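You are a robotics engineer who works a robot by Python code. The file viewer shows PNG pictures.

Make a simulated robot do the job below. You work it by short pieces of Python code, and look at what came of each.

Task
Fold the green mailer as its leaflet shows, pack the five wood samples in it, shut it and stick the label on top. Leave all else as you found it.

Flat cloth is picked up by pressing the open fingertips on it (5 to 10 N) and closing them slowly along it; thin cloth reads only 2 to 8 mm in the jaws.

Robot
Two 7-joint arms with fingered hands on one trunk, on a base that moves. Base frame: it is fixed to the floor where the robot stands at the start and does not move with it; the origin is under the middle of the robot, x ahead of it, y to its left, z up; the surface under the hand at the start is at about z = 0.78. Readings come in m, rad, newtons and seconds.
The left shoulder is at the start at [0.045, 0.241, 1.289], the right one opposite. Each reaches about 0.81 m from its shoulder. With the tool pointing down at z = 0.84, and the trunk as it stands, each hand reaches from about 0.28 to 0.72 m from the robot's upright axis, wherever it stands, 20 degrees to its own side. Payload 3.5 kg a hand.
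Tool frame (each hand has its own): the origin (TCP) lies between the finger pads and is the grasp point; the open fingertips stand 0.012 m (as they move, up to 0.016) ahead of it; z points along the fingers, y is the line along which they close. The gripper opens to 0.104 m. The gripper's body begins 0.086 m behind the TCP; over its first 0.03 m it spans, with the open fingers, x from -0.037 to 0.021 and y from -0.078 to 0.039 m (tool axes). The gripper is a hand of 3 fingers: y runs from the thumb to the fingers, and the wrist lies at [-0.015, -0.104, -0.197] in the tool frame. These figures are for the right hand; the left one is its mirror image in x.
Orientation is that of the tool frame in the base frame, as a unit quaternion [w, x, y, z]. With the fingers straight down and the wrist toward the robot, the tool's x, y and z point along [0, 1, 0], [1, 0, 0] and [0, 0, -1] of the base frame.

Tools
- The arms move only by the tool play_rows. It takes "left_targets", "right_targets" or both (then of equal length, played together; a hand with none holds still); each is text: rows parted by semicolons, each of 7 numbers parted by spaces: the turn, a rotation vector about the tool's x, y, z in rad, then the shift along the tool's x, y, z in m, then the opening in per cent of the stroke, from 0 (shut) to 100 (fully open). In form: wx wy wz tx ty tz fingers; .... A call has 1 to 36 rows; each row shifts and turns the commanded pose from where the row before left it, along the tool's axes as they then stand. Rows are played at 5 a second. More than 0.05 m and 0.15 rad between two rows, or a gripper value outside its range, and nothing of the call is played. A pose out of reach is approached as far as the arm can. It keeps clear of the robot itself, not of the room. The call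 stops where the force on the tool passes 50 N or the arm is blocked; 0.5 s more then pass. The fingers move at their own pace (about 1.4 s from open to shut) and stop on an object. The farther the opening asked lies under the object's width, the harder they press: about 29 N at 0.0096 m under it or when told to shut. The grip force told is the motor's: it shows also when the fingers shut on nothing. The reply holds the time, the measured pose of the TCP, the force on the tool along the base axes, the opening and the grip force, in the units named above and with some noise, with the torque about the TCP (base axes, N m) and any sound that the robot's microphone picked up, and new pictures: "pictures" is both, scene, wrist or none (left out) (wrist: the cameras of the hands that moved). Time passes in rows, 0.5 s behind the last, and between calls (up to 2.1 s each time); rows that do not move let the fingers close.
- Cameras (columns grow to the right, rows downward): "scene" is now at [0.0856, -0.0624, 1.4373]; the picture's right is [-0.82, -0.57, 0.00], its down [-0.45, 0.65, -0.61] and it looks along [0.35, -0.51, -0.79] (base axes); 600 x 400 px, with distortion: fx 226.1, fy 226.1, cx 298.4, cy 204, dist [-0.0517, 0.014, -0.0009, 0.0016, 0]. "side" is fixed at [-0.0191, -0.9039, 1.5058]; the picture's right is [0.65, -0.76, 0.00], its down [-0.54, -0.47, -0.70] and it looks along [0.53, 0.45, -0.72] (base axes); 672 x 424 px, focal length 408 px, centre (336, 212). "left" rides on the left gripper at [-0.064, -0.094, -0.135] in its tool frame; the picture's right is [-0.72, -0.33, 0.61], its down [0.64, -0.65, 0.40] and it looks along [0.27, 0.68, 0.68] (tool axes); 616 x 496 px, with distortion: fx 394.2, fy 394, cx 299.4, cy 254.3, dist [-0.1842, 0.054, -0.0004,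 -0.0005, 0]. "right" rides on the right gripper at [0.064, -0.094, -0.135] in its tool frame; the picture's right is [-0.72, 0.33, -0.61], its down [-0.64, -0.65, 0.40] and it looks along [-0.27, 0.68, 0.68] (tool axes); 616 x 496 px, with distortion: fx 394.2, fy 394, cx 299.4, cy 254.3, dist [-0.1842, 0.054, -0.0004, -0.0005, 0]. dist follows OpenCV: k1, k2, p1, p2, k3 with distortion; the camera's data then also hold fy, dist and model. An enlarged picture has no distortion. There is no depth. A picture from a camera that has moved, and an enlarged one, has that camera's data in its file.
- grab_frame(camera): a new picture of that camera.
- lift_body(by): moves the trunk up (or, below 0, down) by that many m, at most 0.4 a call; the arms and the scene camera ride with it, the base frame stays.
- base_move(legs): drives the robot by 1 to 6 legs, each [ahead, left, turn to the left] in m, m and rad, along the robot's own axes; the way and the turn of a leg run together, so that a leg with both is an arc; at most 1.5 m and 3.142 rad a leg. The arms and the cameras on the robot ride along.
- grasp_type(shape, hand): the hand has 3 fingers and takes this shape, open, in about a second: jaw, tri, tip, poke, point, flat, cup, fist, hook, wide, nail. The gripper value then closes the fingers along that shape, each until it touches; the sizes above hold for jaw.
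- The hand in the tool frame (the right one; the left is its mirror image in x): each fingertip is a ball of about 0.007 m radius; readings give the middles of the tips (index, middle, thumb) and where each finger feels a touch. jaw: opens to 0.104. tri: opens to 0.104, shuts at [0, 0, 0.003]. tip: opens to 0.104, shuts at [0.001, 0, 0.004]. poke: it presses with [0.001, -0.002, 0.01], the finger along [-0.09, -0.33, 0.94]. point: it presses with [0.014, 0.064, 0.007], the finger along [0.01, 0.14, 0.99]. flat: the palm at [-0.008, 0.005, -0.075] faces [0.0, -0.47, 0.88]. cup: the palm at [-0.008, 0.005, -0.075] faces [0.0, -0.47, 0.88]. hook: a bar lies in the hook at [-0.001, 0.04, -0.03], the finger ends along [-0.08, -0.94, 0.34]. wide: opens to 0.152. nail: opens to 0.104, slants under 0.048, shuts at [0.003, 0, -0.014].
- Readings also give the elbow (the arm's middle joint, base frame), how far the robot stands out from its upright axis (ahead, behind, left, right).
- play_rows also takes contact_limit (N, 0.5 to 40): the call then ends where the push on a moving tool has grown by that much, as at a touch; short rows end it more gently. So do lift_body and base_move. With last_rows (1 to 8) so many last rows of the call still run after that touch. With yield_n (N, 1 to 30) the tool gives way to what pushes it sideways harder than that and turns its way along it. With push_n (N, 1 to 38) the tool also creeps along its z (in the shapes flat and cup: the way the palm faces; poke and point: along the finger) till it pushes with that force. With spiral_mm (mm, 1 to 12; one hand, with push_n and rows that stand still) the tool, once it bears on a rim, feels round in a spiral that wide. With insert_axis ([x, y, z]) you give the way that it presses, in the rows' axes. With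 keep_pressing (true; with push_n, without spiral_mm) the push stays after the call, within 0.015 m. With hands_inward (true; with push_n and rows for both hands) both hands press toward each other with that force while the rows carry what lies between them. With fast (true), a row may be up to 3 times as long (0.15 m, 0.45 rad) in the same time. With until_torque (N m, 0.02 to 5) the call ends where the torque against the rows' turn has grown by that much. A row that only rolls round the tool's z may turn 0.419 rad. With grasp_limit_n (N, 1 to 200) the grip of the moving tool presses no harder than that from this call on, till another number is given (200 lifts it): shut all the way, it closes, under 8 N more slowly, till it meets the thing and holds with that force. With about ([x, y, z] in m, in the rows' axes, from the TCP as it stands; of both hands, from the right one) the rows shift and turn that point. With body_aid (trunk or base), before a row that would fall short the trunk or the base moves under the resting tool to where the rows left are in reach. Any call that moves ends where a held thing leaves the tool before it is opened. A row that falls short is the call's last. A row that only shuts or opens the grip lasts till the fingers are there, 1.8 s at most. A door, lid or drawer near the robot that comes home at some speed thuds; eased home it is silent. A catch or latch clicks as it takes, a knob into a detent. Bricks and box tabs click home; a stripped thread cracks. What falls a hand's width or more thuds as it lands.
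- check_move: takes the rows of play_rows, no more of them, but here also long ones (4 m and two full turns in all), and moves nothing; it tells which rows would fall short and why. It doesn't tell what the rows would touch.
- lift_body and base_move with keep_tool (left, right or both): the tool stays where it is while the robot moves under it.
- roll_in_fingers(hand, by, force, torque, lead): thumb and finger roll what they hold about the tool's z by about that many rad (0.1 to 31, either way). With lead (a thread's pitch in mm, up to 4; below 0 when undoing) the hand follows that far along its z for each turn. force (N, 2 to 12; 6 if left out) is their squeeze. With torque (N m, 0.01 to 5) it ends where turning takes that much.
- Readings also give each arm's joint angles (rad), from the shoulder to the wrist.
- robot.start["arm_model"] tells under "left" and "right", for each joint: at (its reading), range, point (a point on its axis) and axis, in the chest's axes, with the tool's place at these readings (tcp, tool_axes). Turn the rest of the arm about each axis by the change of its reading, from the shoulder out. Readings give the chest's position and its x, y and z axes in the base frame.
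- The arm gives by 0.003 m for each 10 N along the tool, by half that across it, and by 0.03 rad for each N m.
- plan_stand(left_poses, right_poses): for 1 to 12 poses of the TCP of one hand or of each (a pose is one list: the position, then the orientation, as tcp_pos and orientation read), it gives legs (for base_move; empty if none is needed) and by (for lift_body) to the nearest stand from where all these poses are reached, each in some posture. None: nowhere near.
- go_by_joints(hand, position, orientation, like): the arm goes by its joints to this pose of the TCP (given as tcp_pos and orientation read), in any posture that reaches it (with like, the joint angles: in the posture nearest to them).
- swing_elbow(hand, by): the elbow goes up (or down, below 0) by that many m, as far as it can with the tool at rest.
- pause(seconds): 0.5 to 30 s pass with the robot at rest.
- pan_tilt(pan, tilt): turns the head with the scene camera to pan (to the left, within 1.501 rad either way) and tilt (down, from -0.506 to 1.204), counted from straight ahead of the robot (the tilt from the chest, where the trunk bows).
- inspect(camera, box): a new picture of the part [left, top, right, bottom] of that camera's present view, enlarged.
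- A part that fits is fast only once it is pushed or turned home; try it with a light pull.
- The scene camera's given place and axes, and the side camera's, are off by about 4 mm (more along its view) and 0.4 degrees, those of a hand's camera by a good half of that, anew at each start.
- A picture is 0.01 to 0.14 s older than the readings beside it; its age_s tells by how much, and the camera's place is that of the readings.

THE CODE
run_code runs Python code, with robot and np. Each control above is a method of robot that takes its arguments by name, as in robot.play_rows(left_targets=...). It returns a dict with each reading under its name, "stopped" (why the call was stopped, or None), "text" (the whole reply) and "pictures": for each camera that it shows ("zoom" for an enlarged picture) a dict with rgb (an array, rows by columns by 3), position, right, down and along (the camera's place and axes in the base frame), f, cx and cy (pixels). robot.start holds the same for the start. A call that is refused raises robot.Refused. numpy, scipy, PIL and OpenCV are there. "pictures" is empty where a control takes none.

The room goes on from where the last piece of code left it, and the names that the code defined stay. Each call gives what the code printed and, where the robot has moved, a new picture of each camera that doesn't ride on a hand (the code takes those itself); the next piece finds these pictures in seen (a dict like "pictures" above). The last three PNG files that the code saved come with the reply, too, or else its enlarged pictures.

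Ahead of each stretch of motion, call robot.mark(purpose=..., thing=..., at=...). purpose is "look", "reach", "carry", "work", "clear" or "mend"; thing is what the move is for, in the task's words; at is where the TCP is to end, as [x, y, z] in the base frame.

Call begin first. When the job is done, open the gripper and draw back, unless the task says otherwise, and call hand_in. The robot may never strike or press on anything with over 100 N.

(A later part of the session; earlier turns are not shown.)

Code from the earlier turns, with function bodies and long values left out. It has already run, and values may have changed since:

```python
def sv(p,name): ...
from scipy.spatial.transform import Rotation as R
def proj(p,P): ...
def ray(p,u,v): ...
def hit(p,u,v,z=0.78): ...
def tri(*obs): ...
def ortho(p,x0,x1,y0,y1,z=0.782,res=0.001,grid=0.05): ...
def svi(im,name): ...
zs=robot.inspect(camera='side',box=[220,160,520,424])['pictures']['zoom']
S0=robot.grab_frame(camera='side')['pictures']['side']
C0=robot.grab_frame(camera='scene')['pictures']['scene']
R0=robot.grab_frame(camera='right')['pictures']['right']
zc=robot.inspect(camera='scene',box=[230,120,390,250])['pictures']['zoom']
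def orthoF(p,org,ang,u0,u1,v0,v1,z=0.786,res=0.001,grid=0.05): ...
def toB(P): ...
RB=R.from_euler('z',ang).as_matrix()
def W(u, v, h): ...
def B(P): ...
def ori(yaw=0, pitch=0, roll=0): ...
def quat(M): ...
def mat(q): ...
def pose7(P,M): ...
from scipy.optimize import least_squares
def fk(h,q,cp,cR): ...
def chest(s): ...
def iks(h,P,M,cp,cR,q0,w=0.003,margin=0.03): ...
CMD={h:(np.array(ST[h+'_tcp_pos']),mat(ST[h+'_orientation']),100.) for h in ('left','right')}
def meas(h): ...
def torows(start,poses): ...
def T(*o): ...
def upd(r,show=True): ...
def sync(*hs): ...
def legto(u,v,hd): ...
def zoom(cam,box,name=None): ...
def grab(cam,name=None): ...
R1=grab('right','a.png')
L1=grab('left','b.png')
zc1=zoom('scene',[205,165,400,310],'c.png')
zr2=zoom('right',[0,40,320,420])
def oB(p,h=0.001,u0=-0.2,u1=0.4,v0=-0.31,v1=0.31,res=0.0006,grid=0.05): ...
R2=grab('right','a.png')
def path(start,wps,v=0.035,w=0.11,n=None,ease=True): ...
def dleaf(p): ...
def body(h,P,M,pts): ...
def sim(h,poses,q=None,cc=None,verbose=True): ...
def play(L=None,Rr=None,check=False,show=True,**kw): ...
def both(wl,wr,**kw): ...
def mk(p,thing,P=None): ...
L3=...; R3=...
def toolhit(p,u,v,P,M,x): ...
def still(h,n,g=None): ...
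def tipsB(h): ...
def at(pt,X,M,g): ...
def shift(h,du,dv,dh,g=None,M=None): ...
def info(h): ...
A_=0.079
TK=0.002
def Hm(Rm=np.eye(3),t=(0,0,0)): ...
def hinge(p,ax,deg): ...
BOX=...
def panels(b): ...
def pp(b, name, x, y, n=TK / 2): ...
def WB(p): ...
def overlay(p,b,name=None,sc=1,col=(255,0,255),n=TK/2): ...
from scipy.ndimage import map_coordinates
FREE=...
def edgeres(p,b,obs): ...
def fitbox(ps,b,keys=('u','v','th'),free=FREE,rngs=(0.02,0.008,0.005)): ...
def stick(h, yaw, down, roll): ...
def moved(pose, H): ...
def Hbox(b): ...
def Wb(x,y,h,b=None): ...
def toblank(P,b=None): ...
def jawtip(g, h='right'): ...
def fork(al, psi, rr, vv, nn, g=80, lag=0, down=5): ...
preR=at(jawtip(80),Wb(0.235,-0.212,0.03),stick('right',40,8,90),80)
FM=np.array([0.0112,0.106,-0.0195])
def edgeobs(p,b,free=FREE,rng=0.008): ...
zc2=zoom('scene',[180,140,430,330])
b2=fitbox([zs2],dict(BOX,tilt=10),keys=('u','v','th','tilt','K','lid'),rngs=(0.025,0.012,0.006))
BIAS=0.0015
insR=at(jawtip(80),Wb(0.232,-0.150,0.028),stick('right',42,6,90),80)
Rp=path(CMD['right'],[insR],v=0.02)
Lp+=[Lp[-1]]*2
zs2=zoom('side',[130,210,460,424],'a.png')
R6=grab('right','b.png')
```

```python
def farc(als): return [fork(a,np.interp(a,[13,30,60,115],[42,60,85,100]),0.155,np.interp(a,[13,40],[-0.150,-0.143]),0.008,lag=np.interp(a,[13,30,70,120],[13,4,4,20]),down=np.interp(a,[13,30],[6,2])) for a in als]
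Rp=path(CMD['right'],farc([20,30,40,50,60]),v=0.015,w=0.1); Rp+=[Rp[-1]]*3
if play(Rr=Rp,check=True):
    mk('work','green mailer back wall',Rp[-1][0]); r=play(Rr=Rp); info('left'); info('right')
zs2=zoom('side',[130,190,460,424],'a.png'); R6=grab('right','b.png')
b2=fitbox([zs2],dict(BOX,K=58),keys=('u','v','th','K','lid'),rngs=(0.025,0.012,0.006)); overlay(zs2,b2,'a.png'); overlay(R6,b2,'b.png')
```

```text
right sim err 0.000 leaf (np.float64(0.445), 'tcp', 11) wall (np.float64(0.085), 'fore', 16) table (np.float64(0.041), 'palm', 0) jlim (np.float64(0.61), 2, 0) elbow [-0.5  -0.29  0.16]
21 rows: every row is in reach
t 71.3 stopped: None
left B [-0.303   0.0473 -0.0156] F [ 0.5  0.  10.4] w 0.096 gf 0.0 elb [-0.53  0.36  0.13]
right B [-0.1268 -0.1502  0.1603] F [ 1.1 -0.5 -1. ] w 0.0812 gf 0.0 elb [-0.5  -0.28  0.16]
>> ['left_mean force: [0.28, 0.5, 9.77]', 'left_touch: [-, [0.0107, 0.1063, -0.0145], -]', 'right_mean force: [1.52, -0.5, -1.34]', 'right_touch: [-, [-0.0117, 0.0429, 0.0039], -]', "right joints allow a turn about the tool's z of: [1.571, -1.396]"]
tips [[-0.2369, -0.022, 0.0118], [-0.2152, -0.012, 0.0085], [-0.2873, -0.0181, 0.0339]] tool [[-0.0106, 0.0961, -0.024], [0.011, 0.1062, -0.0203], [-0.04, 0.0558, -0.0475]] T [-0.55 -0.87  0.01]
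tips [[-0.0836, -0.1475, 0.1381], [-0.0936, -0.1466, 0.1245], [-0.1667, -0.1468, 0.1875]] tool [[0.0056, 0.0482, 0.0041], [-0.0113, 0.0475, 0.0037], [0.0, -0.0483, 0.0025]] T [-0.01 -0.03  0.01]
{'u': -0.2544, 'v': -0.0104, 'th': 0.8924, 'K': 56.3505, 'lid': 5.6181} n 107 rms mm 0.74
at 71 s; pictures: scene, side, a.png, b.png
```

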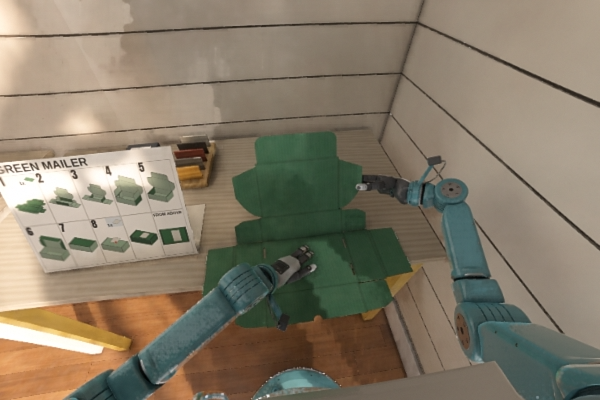

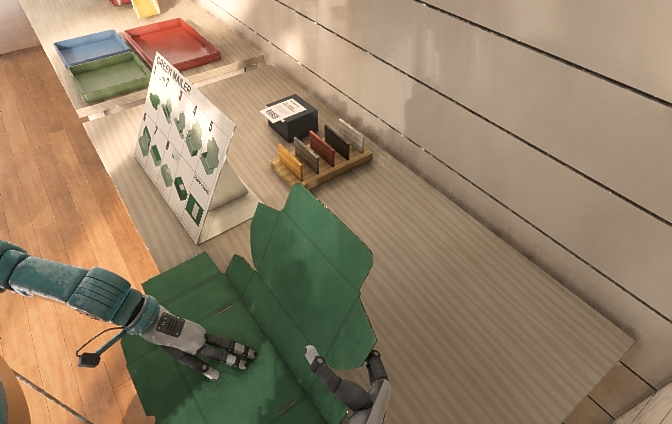

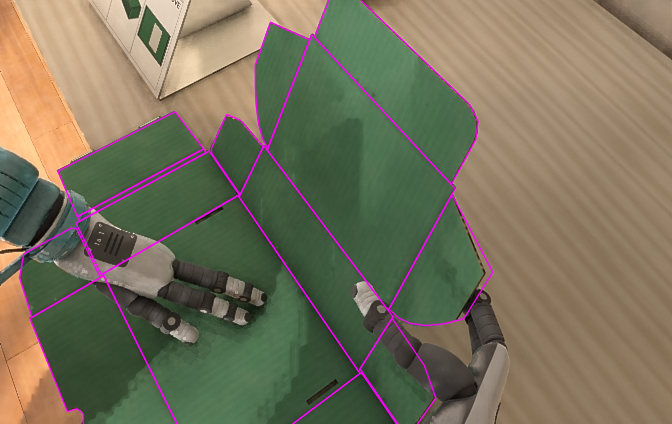

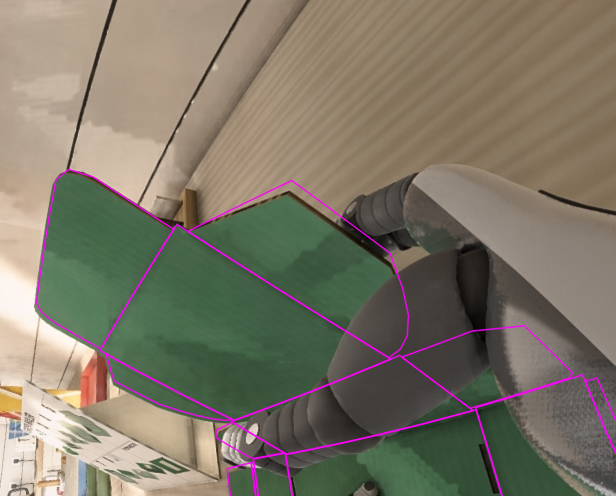

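```python
Rp=path(CMD['right'],farc([70,80,90,100,109]),v=0.018,w=0.1); Rp+=[Rp[-1]]*2
if play(Rr=Rp,check=True):
    mk('work','green mailer back wall',Rp[-1][0]); r=play(Rr=Rp); info('right')
zs2=zoom('side',[100,170,430,424]); R6=grab('right','b.png')
b2=fitbox([zs2,R6],dict(BOX,K=104,lid=6,wR=10),keys=('u','v','th','K','lid'),rngs=(0.025,0.012,0.006)); overlay(zs2,b2,'a.png'); overlay(R6,b2,'b.png')
```

```text
right sim err 0.000 leaf (np.float64(0.446), 'tcp', 0) wall (np.float64(0.08), 'fore', 7) table (np.float64(0.115), 'wrist', 9) jlim (np.float64(0.62), 2, 11) elbow [-0.63 -0.26  0.13]
14 rows: every row is in reach
t 74.3 stopped: None
left B [-0.3031  0.047  -0.0155] F [-0.3  0.8  9.5] w 0.096 gf 0.1 elb [-0.53  0.36  0.13]
right B [-0.2631 -0.1566  0.1502] F [ 0.3 -0.5  0.9] w 0.082 gf 0.0 elb [-0.63 -0.26  0.12]
>> ['left_mean force: [0.23, -0.51, 9.87]', 'left_touch: [-, [0.0108, 0.1063, -0.0152], -]', 'right_mean force: [1.33, -0.92, 0.3]', 'right_touch: [-, [-0.0117, 0.044, 0.005], -]', "right joints allow a turn about the tool's z of: [3.491, -1.92]"]
tips [[-0.2151, -0.1525, 0.1574], [-0.2145, -0.1554, 0.141], [-0.3113, -0.1534, 0.1476]] tool [[0.0056, 0.0482, 0.0041], [-0.011, 0.0481, 0.0036], [0.0, -0.0483, 0.0025]] T [-0.03 -0.03 -0.03]
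{'u': -0.2544, 'v': -0.0097, 'th': 0.7793, 'K': 103.9811, 'lid': 7.2798} n 87 rms mm 0.87
at 74 s; pictures: scene, side, a.png, b.png
```

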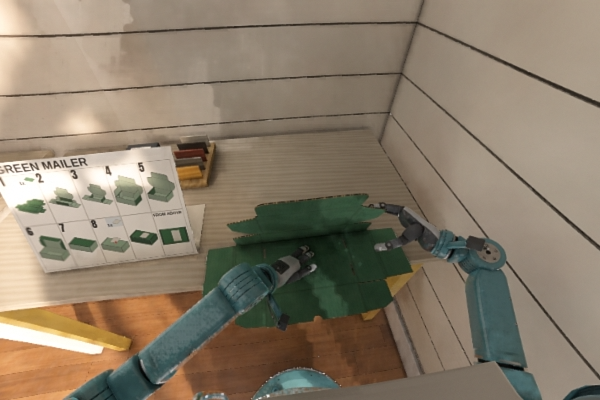

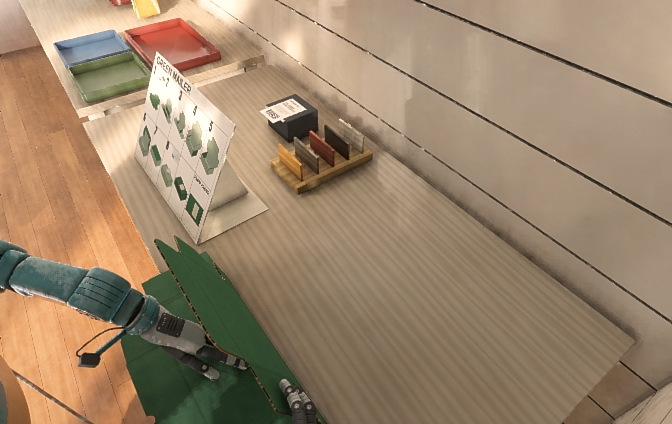

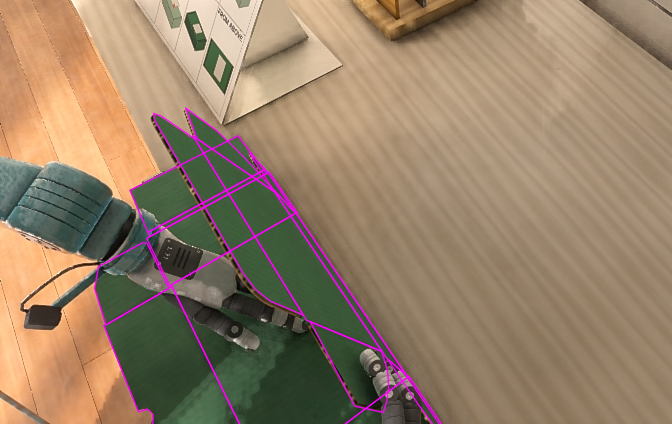

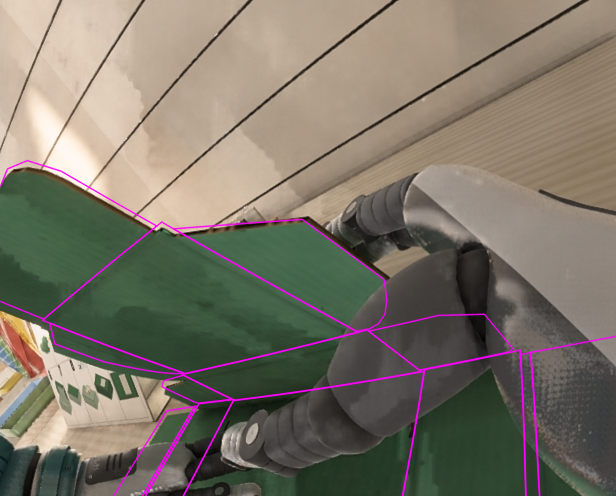

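```python
Rp=path(CMD['right'],farc([95,78]),v=0.025,w=0.12); Rp+=[Rp[-1]]
mk('clear','green mailer back wall',Rp[-1][0]); r=play(Rr=Rp); info('right')
zs2=zoom('side',[100,170,430,424]); R6=grab('right','b.png'); zc2=zoom('scene',[180,120,430,330])
b2=fitbox([zs2,R6],dict(BOX,K=90,lid=0,wR=0),keys=('u','v','th','K','lid'),rngs=(0.025,0.012,0.006)); overlay(zs2,b2,'a.png'); overlay(R6,b2,'b.png'); overlay(zc2,b2,'c.png')
```

```text
t 76.2 stopped: None
left B [-0.3033  0.0471 -0.0151] F [-0.2  0.4 10.3] w 0.096 gf 0.0 elb [-0.53  0.36  0.13]
right B [-0.1758 -0.1525  0.1686] F [ 0.4 -0.3  0.3] w 0.082 gf 0.0 elb [-0.55 -0.28  0.14]
>> ['left_touch: [-, [0.0106, 0.1064, -0.0148], -]', 'right_touch: [-, [-0.012, 0.0425, 0.0054], -]', "right joints allow a turn about the tool's z of: [2.094, -1.571]"]
tips [[-0.1283, -0.1489, 0.1587], [-0.1336, -0.1495, 0.143], [-0.2217, -0.1496, 0.1837]] tool [[0.0056, 0.0482, 0.0041], [-0.011, 0.0481, 0.0036], [0.0, -0.0483, 0.0025]] T [-0.01  0.02 -0.03]
{'u': -0.2543, 'v': -0.0138, 'th': 0.8496, 'K': 92.1475, 'lid': -3.1732} n 33 rms mm 0.27
at 76 s; pictures: scene, side, a.png, b.png, c.png
```

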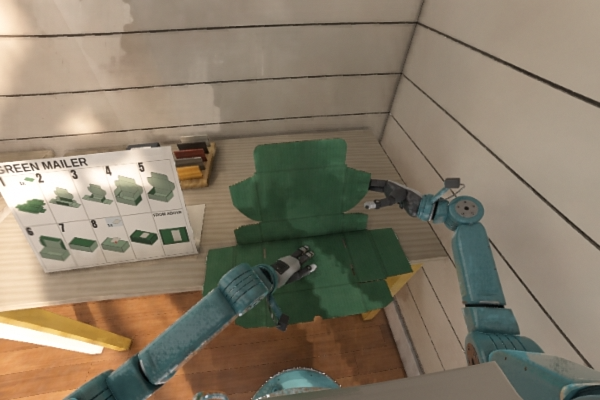

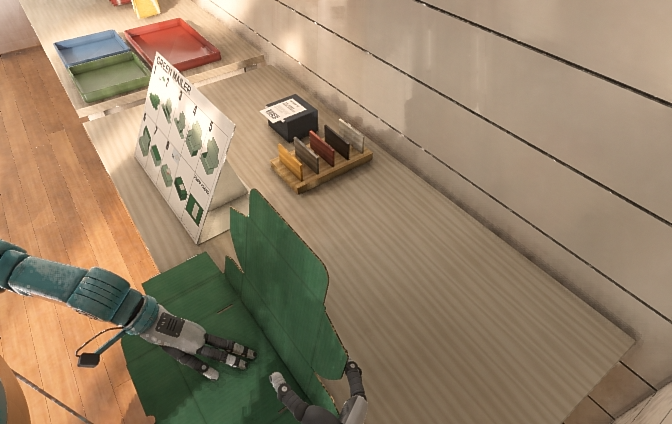

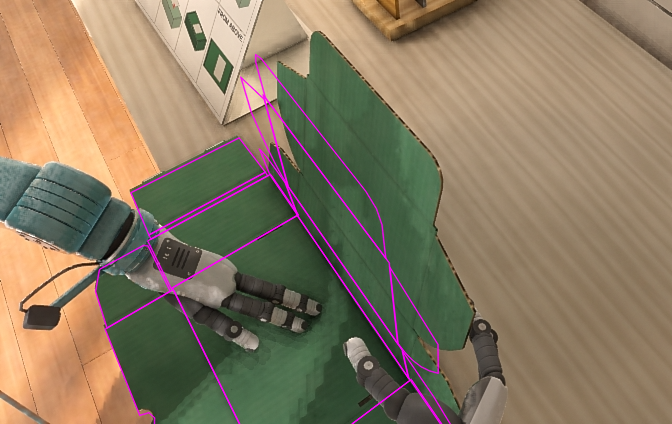

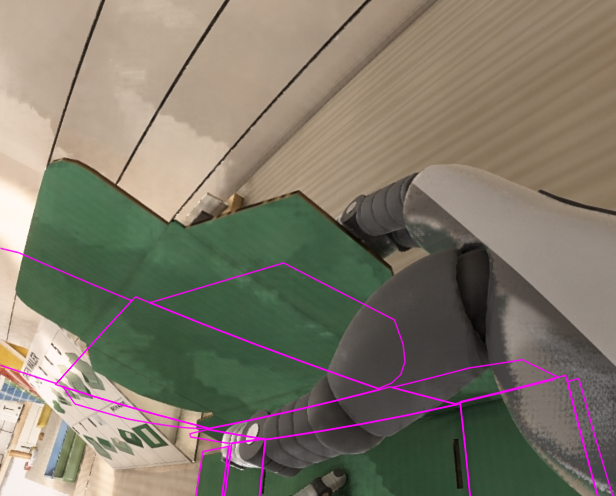

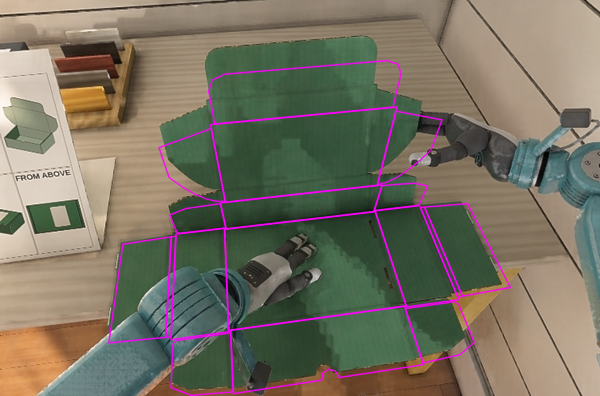

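```python
b2=fitbox([zs2,R6],dict(BOX,K=77,lid=0,wR=0),keys=('u','v','th','K','lid','wR'),rngs=(0.025,0.012,0.006))
r=upd(robot.pause(seconds=1.0)); print(RB.T@np.array(r['right_mean force']) if 'right_mean force' in r else r['text'])
```

```text
{'u': -0.2548, 'v': -0.0105, 'th': 0.6503, 'K': 76.1123, 'lid': 2.1451, 'wR': 3.3555} n 157 rms mm 0.54
t 77.2 stopped: None
left B [-0.3031  0.0471 -0.0156] F [-0.4 -0.9  9.5] w 0.096 gf 0.1 elb [-0.53  0.36  0.13]
right B [-0.1759 -0.1523  0.1688] F [-0.5  0.3 -0.3] w 0.0815 gf 0.0 elb [-0.55 -0.28  0.14]
[ 0.6928949   0.50288832 -0.19      ]
at 77 s; pictures: scene, side
```

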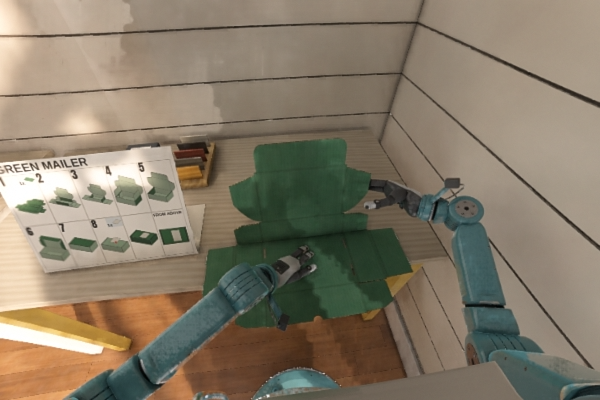

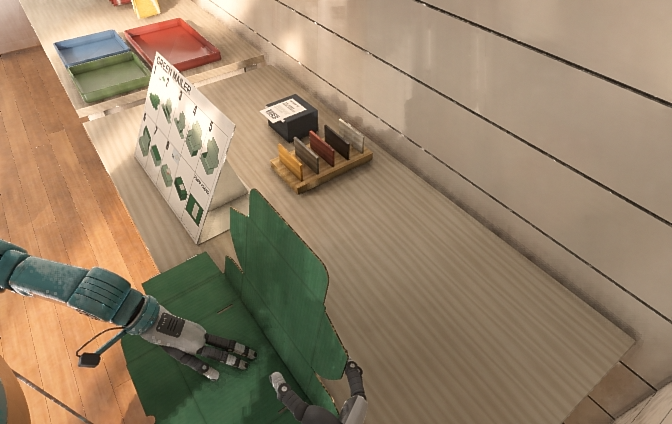

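```python
BOX.update(u=-0.2546,v=-0.0102,th=0.9)
def farc(als): return [fork(a,np.interp(a,[13,30,60,115,135],[42,60,85,100,104]),0.155,-0.143,0.008,lag=np.interp(a,[13,30,70,120,140],[13,4,4,20,28]),down=2) for a in als]
Xl=CMD['left'][0]+CMD['left'][1]@FM
Rp=path(CMD['right'],farc([90,105,120,136]),v=0.02,w=0.1)
Lp=path(CMD['left'],[at(FM,Xl,ori(-40,14),100)],n=7); Rp+=[Rp[-1]]*5
if play(Lp,Rp,check=True):
    mk('work','green mailer back wall',Rp[-1][0]); r=play(Lp,Rp); info('right'); info('left')
zs2=zoom('side',[60,170,390,424]); R6=grab('right','b.png')
b2=fitbox([zs2,R6],dict(BOX,K=131,lid=7,wR=8),keys=('K','lid'),rngs=(0.025,0.012,0.006)); overlay(zs2,b2,'a.png'); overlay(R6,b2,'b.png')
```

```text
left sim err 0.000 leaf (np.float64(0.222), 'wrist', 6) wall (np.float64(0.492), 'palm', 0) table (np.float64(0.01), 'palm', 6) jlim (np.float64(0.61), 4, 0) elbow [-0.57  0.38  0.13]
right sim err 0.000 leaf (np.float64(0.453), 'tcp', 0) wall (np.float64(0.08), 'fore', 2) table (np.float64(0.094), 'palm', 11) jlim (np.float64(0.5), 2, 10) elbow [-0.69 -0.22  0.13]
17 rows: every row is in reach
t 81.0 stopped: None
left B [-0.2983  0.0436 -0.0398] F [ 0.7 -1.3  7.9] w 0.0002 gf 0.0 elb [-0.57  0.38  0.13]
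right B [-0.3248 -0.1564  0.1022] F [0.8 0.8 0.2] w 0.0814 gf 0.0 elb [-0.7  -0.26  0.14]
>> ['left_mean force: [0.52, -1.6, 8.7]', 'left_touch: [-, [0.0104, 0.1048, -0.0146], -]', 'right_mean force: [0.71, -0.22, 0.43]', 'right_touch: [-, [-0.013, 0.0446, 0.0051], -]', "left joints allow a turn about the tool's z of: [4.538, -0.524]", "right joints allow a turn about the tool's z of: [3.84, -2.443]"]
tips [[-0.2809, -0.152, 0.1228], [-0.2757, -0.1563, 0.1077], [-0.37, -0.1532, 0.0852]] tool [[0.0056, 0.0482, 0.0041], [-0.011, 0.0481, 0.0036], [0.0, -0.0483, 0.0025]] T [ 0.03 -0.04 -0.02]
tips [[-0.2401, -0.02, 0.0101], [-0.2177, -0.0109, 0.0071], [-0.2932, -0.0132, 0.0212]] tool [[-0.0107, 0.096, -0.0246], [0.0108, 0.1059, -0.0188], [-0.04, 0.0558, -0.0475]] T [-0.45 -0.64 -0.06]
{'K': 132.1542, 'lid': 6.4339} n 62 rms mm 0.85
at 81 s; pictures: scene, side, a.png, b.png
```

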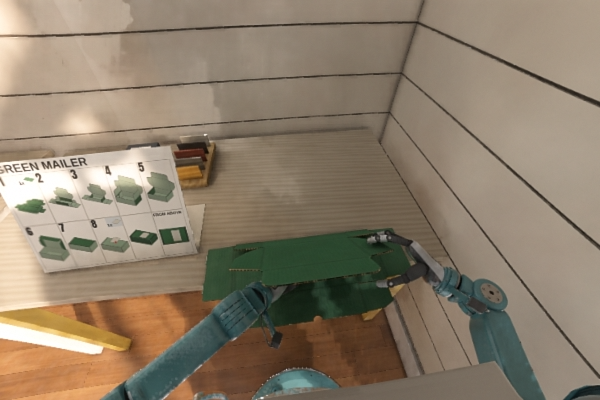

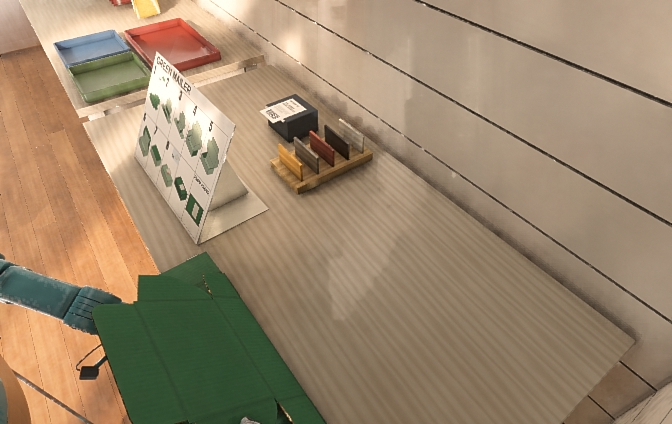

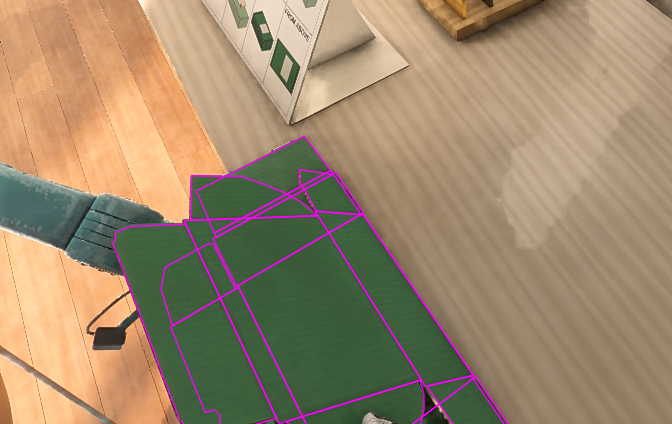

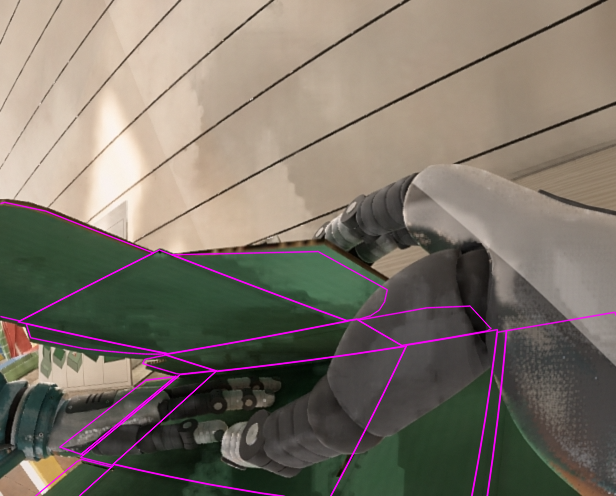

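```python
Rp=path(CMD['right'],farc([120,105,90,72]),v=0.025,w=0.12); Rp+=[Rp[-1]]
mk('clear','green mailer back wall',Rp[-1][0]); r=play(Rr=Rp); info('right')
zs2=zoom('side',[100,150,430,424]); R6=grab('right','b.png')
def fitscan(ps,b,key,vals,keys,**kw):
    best=max(vals,key=lambda x:sum(len(edgeobs(p,dict(b,**{key:x}),kw.get('free',FREE),0.008)) for p in ps))
    return fitbox(ps,dict(b,**{key:best}),keys=keys,rngs=(0.012,0.008,0.005),**kw)
b2=fitscan([zs2,R6],BOX,'K',range(66,100,2),('u','v','th','K','lid')); overlay(zs2,b2,'a.png'); overlay(R6,b2,'b.png')
```

```text
t 83.7 stopped: None
left B [-0.2983  0.0436 -0.0398] F [ 1.1 -0.9  9.1] w 0.0002 gf 0.1 elb [-0.57  0.38  0.13]
right B [-0.161  -0.1525  0.1639] F [-1.2  0.7  0.4] w 0.0811 gf 0.1 elb [-0.54 -0.33  0.16]
>> ['left_touch: [-, [0.011, 0.105, -0.0156], -]', "right joints allow a turn about the tool's z of: [1.92, -1.571]"]
tips [[-0.1143, -0.1495, 0.1504], [-0.121, -0.1496, 0.1354], [-0.2055, -0.1491, 0.1827]] tool [[0.0056, 0.0482, 0.0041], [-0.0108, 0.0479, 0.0037], [0.0, -0.0483, 0.0025]] T [-0.03 -0.02  0.01]
{'u': -0.2546, 'v': -0.0106, 'th': 0.7467, 'K': 72.3256, 'lid': -0.6149} n 159 rms mm 0.56
at 84 s; pictures: scene, side, a.png, b.png
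```

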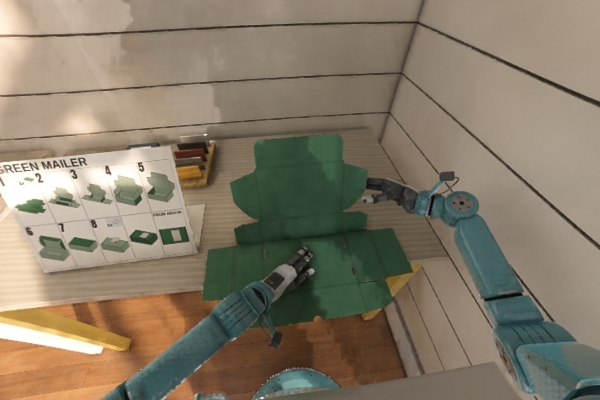

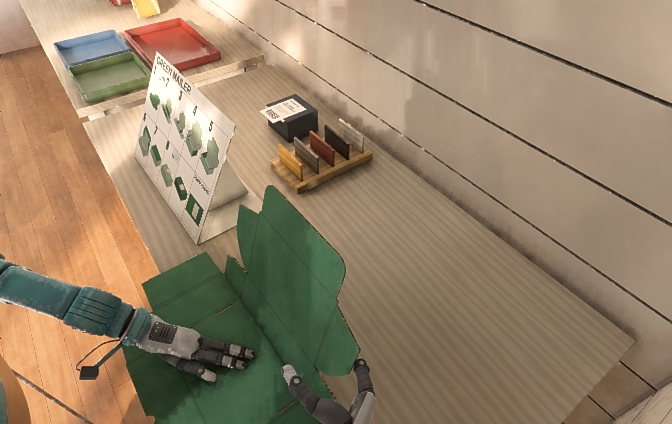

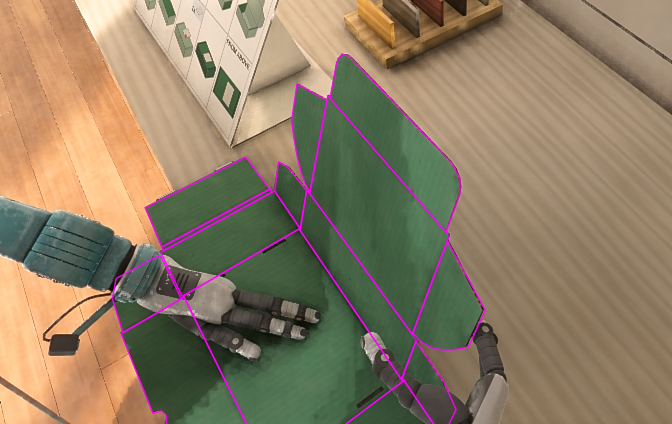

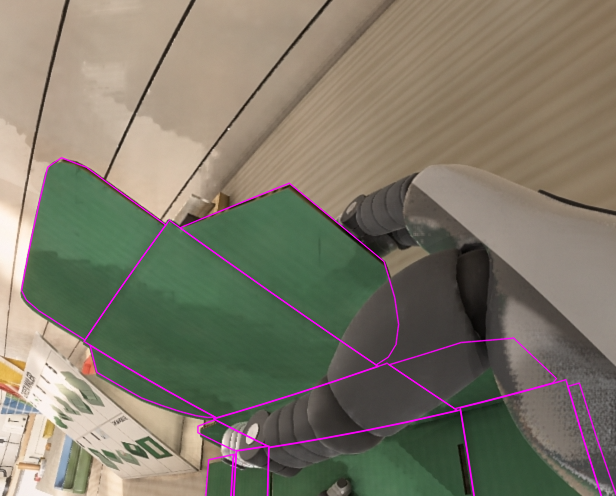

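```python
BOX.update(K=72)
wl=[at(FM,Wb(0.035,0.005,0.025),ori(-42,12),100),at(FM,Wb(0.005,0.08,0.035),ori(-72,12),100),at(FM,Wb(-0.010,0.108,0.018),ori(-88,15),100)]
Lp=path(CMD['left'],wl,v=0.03); Lp+=path(Lp[-1],[at(FM,Wb(-0.010,0.108,-0.007),ori(-88,15),100)],v=0.007); Lp+=[Lp[-1]]*2
MT=np.array([-0.011,0.048,0.004])
def tiparc(a,M,r=0.146): return at(MT,Wb(A_+r*np.cos(np.radians(a)),-0.143,0.001+r*np.sin(np.radians(a))),M,80)
fwd=farc([90,105,120])+[tiparc(133,stick('right',93,14,-14)),tiparc(146,stick('right',93,18,-12)),tiparc(158,stick('right',93,20,-10))]
ok=play(L=Lp,check=True); play(Rr=path(CMD['right'],fwd,v=0.02),check=True)
if ok:
    mk('work','green mailer',Lp[-1][0]); r=play(L=Lp); info('left')
    R6=grab('right','b.png'); zc2=zoom('scene',[150,120,430,330],'a.png')
```

```text
left sim err 0.000 leaf (np.float64(0.062), 'wrist', 17) wall (np.float64(0.5), 'palm', 0) table (np.float64(0.001), 'palm', 17) jlim (np.float64(0.52), 4, 3) elbow [-0.47  0.49  0.23]
20 rows: every row is in reach
right sim err 0.000 leaf (np.float64(0.451), 'tcp', 0) wall (np.float64(0.064), 'fore', 11) table (np.float64(0.085), 'palm', 12) jlim (np.float64(0.65), 4, 7) elbow [-0.71 -0.29  0.15]
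16 rows: every row is in reach
t 88.2 stopped: None
left B [-0.2798  0.1908 -0.0471] F [-0.3  0.8 11.5] w 0.0002 gf 0.0 elb [-0.48  0.5   0.23]
right B [-0.1614 -0.1524  0.164 ] F [-0.1 -0.4  0.9] w 0.0811 gf 0.0 elb [-0.54 -0.33  0.17]
>> ['left_mean force: [0.82, 2.36, 10.64]', 'left_touch: [[-0.0122, 0.0961, -0.0223], [0.0104, 0.1066, -0.0189], -]', 'right_mean force: [0.16, 0.22, -0.01]', "left joints allow a turn about the tool's z of: [2.443, -0.349]"]
tips [[-0.2882, 0.1051, 0.0079], [-0.2661, 0.0937, 0.0074], [-0.3179, 0.1501, 0.015]] tool [[-0.012, 0.0978, -0.0272], [0.0096, 0.1094, -0.0232], [-0.04, 0.0558, -0.0475]] T [-1.13 -0.03  0.01]
at 88 s; pictures: scene, side, b.png, a.png
```

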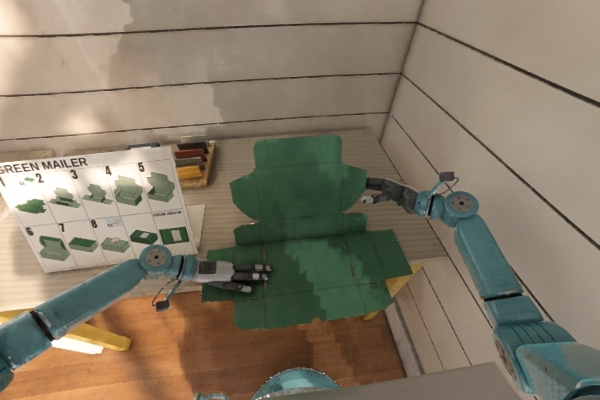

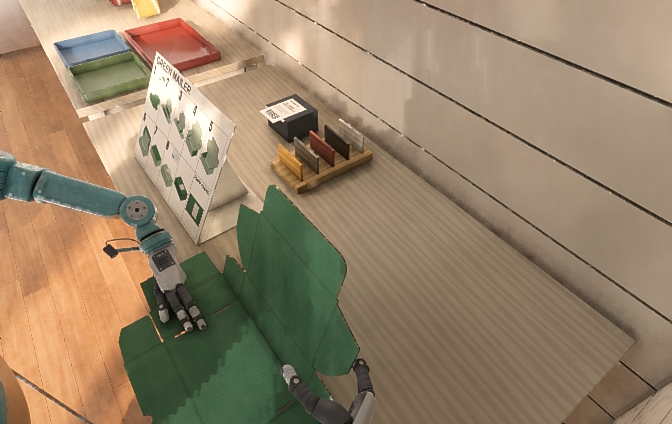

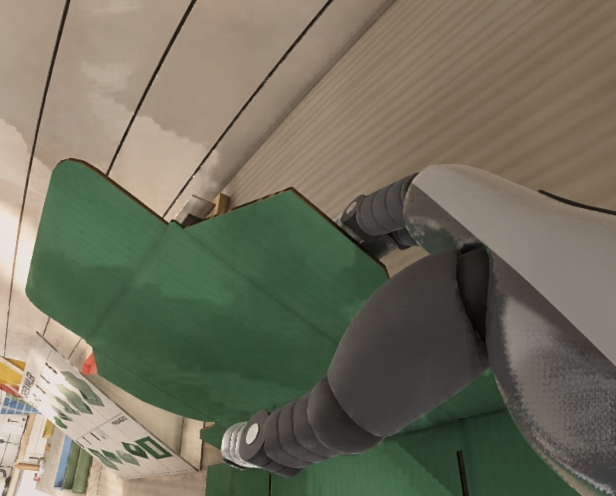

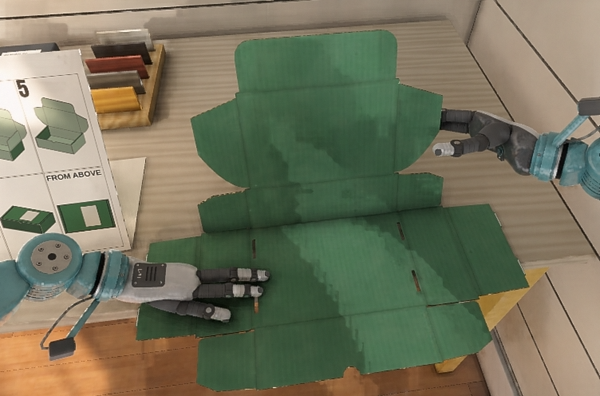

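```python
Rp=path(CMD['right'],fwd,v=0.02); Rp+=[Rp[-1]]*4
mk('work','green mailer back wall',Rp[-1][0]); r=play(Rr=Rp); info('right')
zs2=zoom('side',[60,170,390,424]); R6=grab('right','b.png'); zc2=zoom('scene',[150,180,430,380])
b2=fitscan([zs2,zc2],dict(BOX,lid=6,wR=8),'K',range(146,162,2),('u','v','th','K','lid')); overlay(zs2,b2,'a.png'); overlay(R6,b2,'b.png')
```

```text
t 92.8 stopped: None
left B [-0.2795  0.1888 -0.0452] F [-0.1  0.5 14.5] w 0.0959 gf 0.1 elb [-0.48  0.5   0.23]
right B [-0.3568 -0.1602  0.0608] F [1.4 0.2 3.6] w 0.0803 gf 0.0 elb [-0.71 -0.29  0.15]
>> ['left_mean force: [-0.39, -0.64, 14.68]', 'left_touch: [[-0.0121, 0.0937, -0.0202], [0.0103, 0.1045, -0.016], -]', 'right_mean force: [2.44, -1.31, 4.3]', 'right_touch: [-, [-0.0155, 0.0472, 0.0118], -]', "right joints allow a turn about the tool's z of: [3.316, -2.443]"]
tips [[-0.311, -0.1492, 0.073], [-0.3089, -0.1545, 0.0581], [-0.4042, -0.1631, 0.0515]] tool [[0.0056, 0.0482, 0.0041], [-0.0103, 0.047, 0.0042], [0.0, -0.0483, 0.0025]] T [ 0.05 -0.27 -0.04]
{'u': -0.2568, 'v': -0.0093, 'th': -1.015, 'K': 149.7703, 'lid': 13.3406} n 110 rms mm 1.46
at 93 s; pictures: scene, side, a.png, b.png
```

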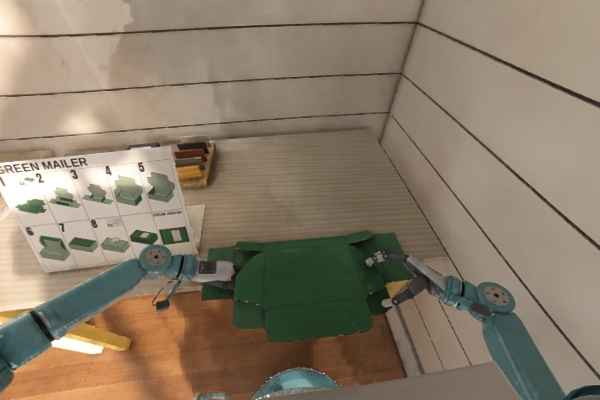

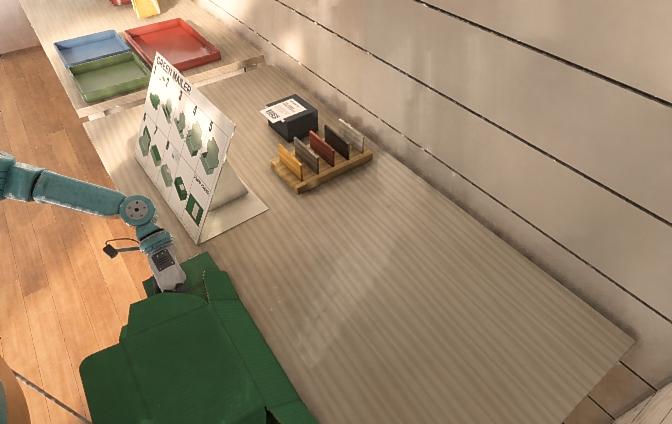

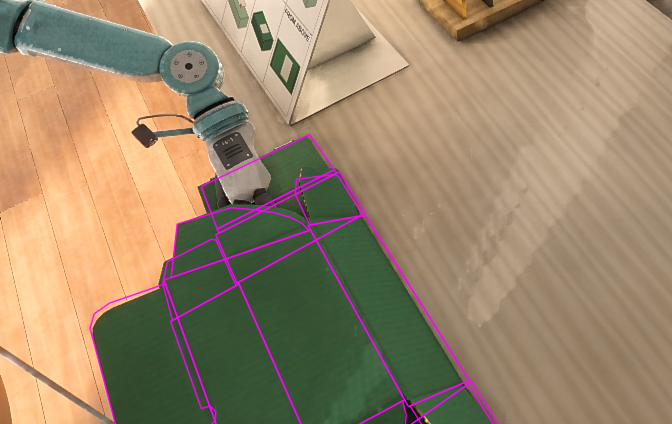

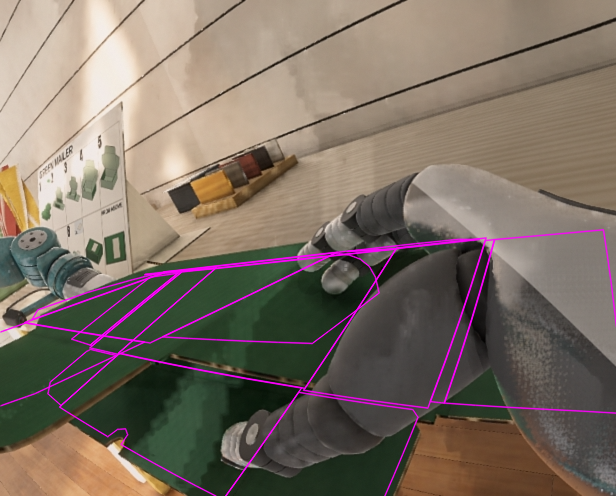

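```python
zc2=zoom('scene',[190,215,420,355]); L6=grab('left'); zs3=zoom('side',[70,250,330,424])
FR2={k:v for k,v in FREE.items() if k not in('wR',)}
b2=fitbox([zs3],dict(b2),keys=('u','v','th','K','lid','wL'),free=FR2,rngs=(0.012,0.008,0.005))
overlay(zc2,dict(b2,wR=45),'a.png',1.5); overlay(L6,b2,'b.png'); overlay(zs3,b2,'c.png')
```

```text
{'u': -0.2631, 'v': -0.0097, 'th': -1.5146, 'K': 139.8323, 'lid': 29.1641, 'wL': -2.3794} n 49 rms mm 0.66
at 93 s; pictures: a.png, b.png, c.png
```

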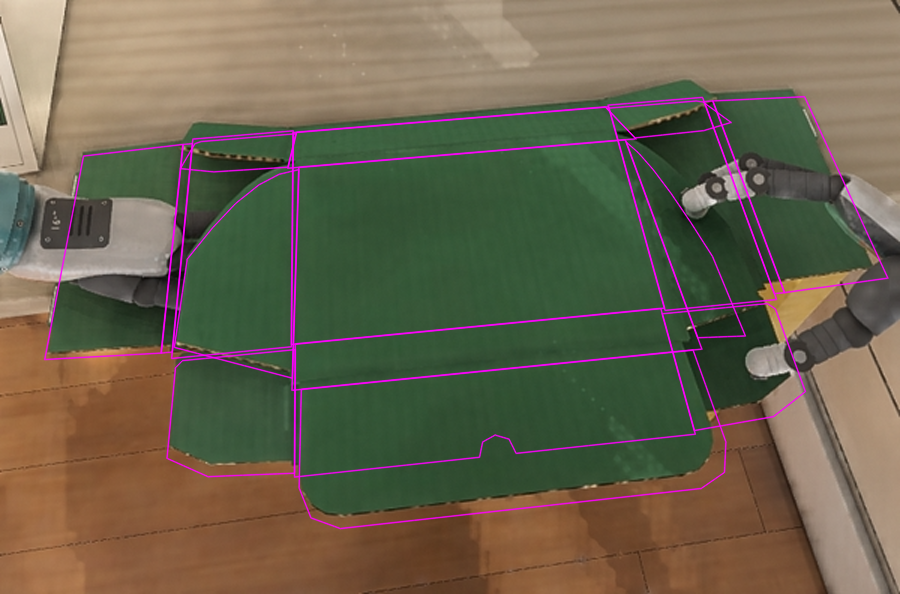

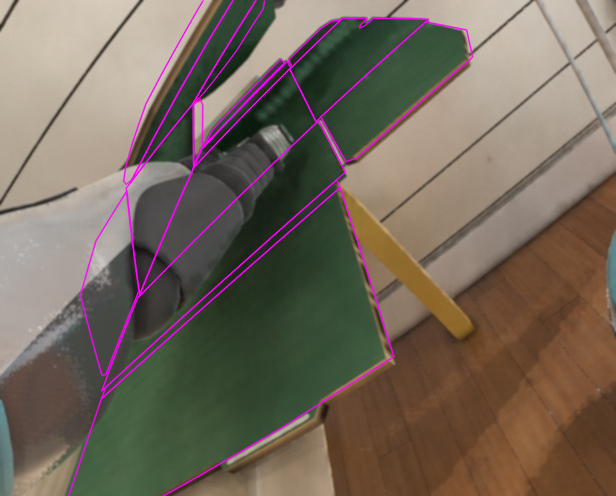

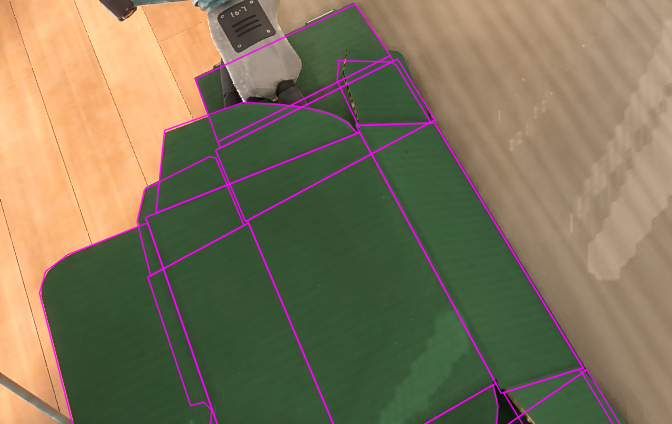

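```python
back=[tiparc(146,stick('right',93,18,-12)),tiparc(133,stick('right',93,14,-14))]+farc([120,105,90,80])
Rp=path(CMD['right'],back,v=0.025,w=0.12); Rp+=[Rp[-1]]
mk('clear','green mailer back wall',Rp[-1][0]); r=play(Rr=Rp); info('right')
zs2=zoom('side',[100,150,430,424]); R6=grab('right','b.png'); zc2=zoom('scene',[180,120,430,330]); L6=grab('left')
b0=dict(BOX,u=-0.26,th=-1.3,lid=15,wR=25)
b2=fitscan([zs2,R6],b0,'K',range(70,92,2),('u','v','th','K','lid','wR')); overlay(zs2,b2,'a.png'); overlay(R6,b2,'b.png'); overlay(zc2,b2,'c.png',1.5)
```

```text
t 96.7 stopped: None
left B [-0.2795  0.1883 -0.0447] F [-0.2 -2.  14.8] w 0.0959 gf 0.1 elb [-0.48  0.5   0.23]
right B [-0.1824 -0.1547  0.1689] F [ 0.4  0.3 -0.2] w 0.0818 gf 0.1 elb [-0.57 -0.33  0.16]
>> ['left_touch: [[-0.0125, 0.094, -0.019], [0.0111, 0.1051, -0.0158], -]', "right joints allow a turn about the tool's z of: [2.094, -1.571]"]
tips [[-0.1346, -0.1514, 0.16], [-0.1393, -0.152, 0.1429], [-0.2285, -0.1514, 0.1831]] tool [[0.0056, 0.0482, 0.0041], [-0.0121, 0.0488, 0.0037], [0.0, -0.0483, 0.0025]] T [-0.01  0.01 -0.01]
{'u': -0.2624, 'v': -0.0102, 'th': -1.4914, 'K': 74.8794, 'lid': 11.9642, 'wR': 17.0244} n 107 rms mm 0.46
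at 97 s; pictures: scene, side, a.png, b.png, c.png
```

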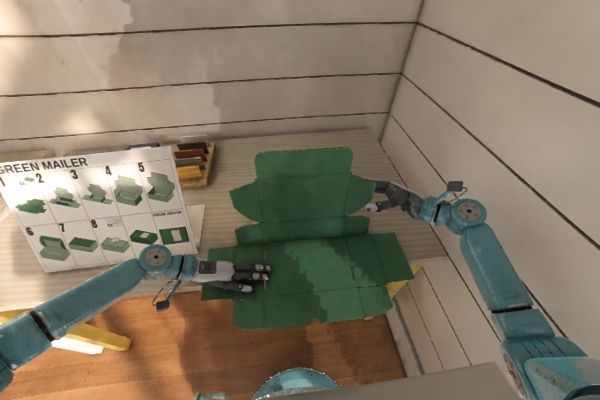

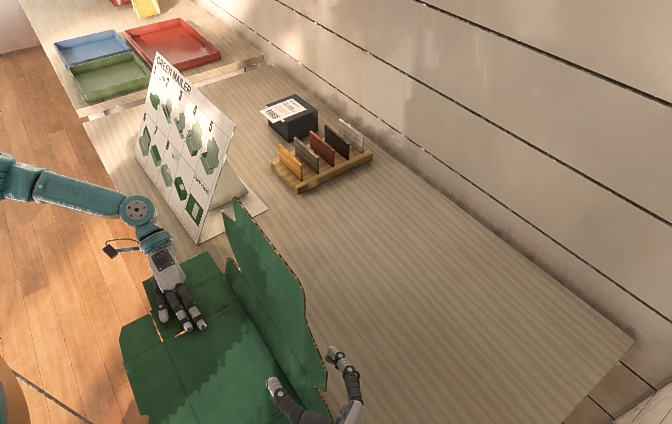

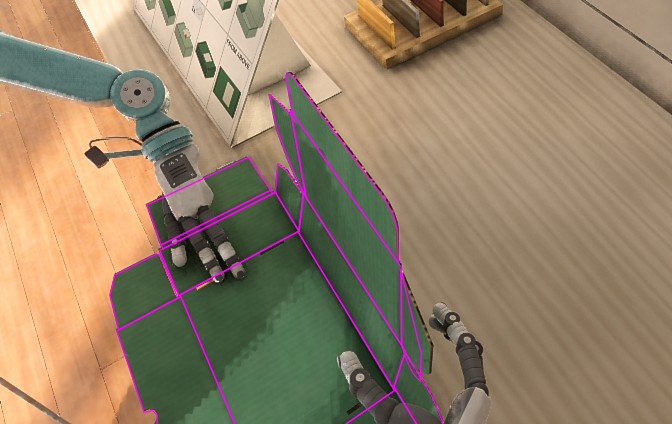

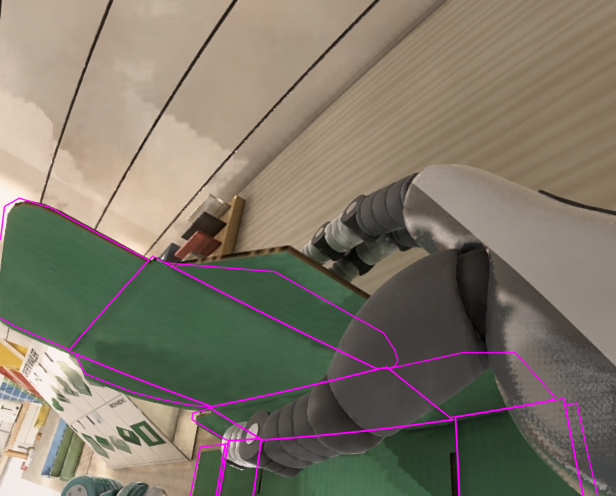

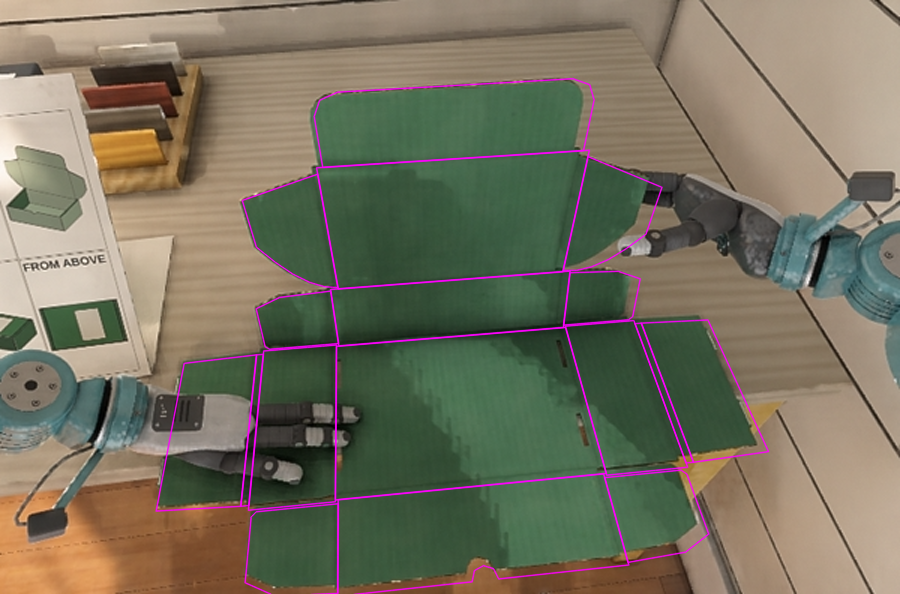

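```python
print(np.abs(zs['along']-S0['along']).max(),np.abs(zc['along']-C0['along']).max())
def corr(p,x):
    A=np.array([p['right'],p['down'],p['along']]).T; A2=A@R.from_rotvec(x[3:]).as_matrix()
    return dict(p,position=p['position']+A@x[:3],right=A2[:,0],down=A2[:,1],along=A2[:,2])
cams=['side','scene','right','left']
flat0=dict(BOX,u=0.0015,v=0,th=0.2,K=0,lid=0)
cur=dict(b2,wR=6)
FRc={k:v for k,v in FREE.items() if k not in('eKR','eKL','eFR','eFL','F')}
data=[('side',zs,0),('scene',zc,0),('scene',zc1,0),('right',R0,0),('right',R1,0),('right',R2,0),('right',zr2,0),('right',R3,0),('left',L1,0),('left',L3,0),('side',zs2,1),('scene',zc2,1),('right',R6,1),('left',L6,1)]
k0=('u','v','th'); k1=('u','v','th','K','lid','wR','wL','flap')
x=np.r_[np.zeros(24),[flat0[k] for k in k0],[cur[k] for k in k1]]
sg=np.r_[[0.004]*2,0.006,[0.007]*3,[0.004]*2,0.006,[0.007]*3,[0.0023]*2,0.003,[0.004]*3,[0.0023]*2,0.003,[0.004]*3]
def unp(x): return {c:x[6*i:6*i+6] for i,c in enumerate(cams)},[dict(flat0,**dict(zip(k0,x[24:27]))),dict(cur,**dict(zip(k1,x[27:])))]
for rg in (0.012,0.006):
    cc,bs=unp(x); ob=[edgeobs(corr(p,cc[c]),bs[i],FRc if i else FREE,rg) for c,p,i in data]
    def f(x):
        cc,bs=unp(x); return np.concatenate([edgeres(corr(p,cc[c]),bs[i],o)/2.5 for (c,p,i),o in zip(data,ob)]+[x[:24]/sg])
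    s=least_squares(f,x,loss='soft_l1',x_scale=np.r_[sg,0.001,0.001,0.3,0.001,0.001,[0.5]*6],max_nfev=8); x=s.x
CC,bs=unp(x)
for c in cams: print(c,CC[c].round(4))
print({k:round(bs[0][k],4) for k in k0},{k:round(bs[1][k],4) for k in k1})
for (c,p,i),o in zip(data,ob): print(c,len(o),np.sqrt(np.mean(edgeres(corr(p,CC[c]),bs[i],o)**2)).round(2) if o else None,end='; ')
overlay(corr(zc2,CC['scene']),bs[1],'a.png',1.5); overlay(corr(R6,CC['right']),bs[1],'b.png')
```

```text
0.0 0.0
side [ 0.0029 -0.0026 -0.001  -0.0022 -0.0019  0.0008]
scene [ 0.0003 -0.0024 -0.0077 -0.0055  0.0042  0.0031]
right [-0.0034  0.0004  0.0041  0.0057  0.0048  0.0059]
left [ 0.0004  0.0013  0.001  -0.0013  0.0008 -0.002 ]
{'u': np.float64(0.0026), 'v': np.float64(0.001), 'th': np.float64(0.1008)} {'u': np.float64(-0.2616), 'v': np.float64(-0.0082), 'th': np.float64(-1.3128), 'K': np.float64(73.4937), 'lid': np.float64(13.6521), 'wR': np.float64(8.1426), 'wL': np.float64(-0.3409), 'flap': np.float64(-0.8757)}
side 185 0.42; scene 135 0.54; scene 191 0.58; right 80 0.92; right 88 0.82; right 61 0.85; right 81 0.68; right 29 0.56; left 84 0.5; left 24 0.95; side 61 0.47; scene 101 0.42; right 22 0.74; left 11 0.45;
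at 97 s; pictures: a.png, b.png
```

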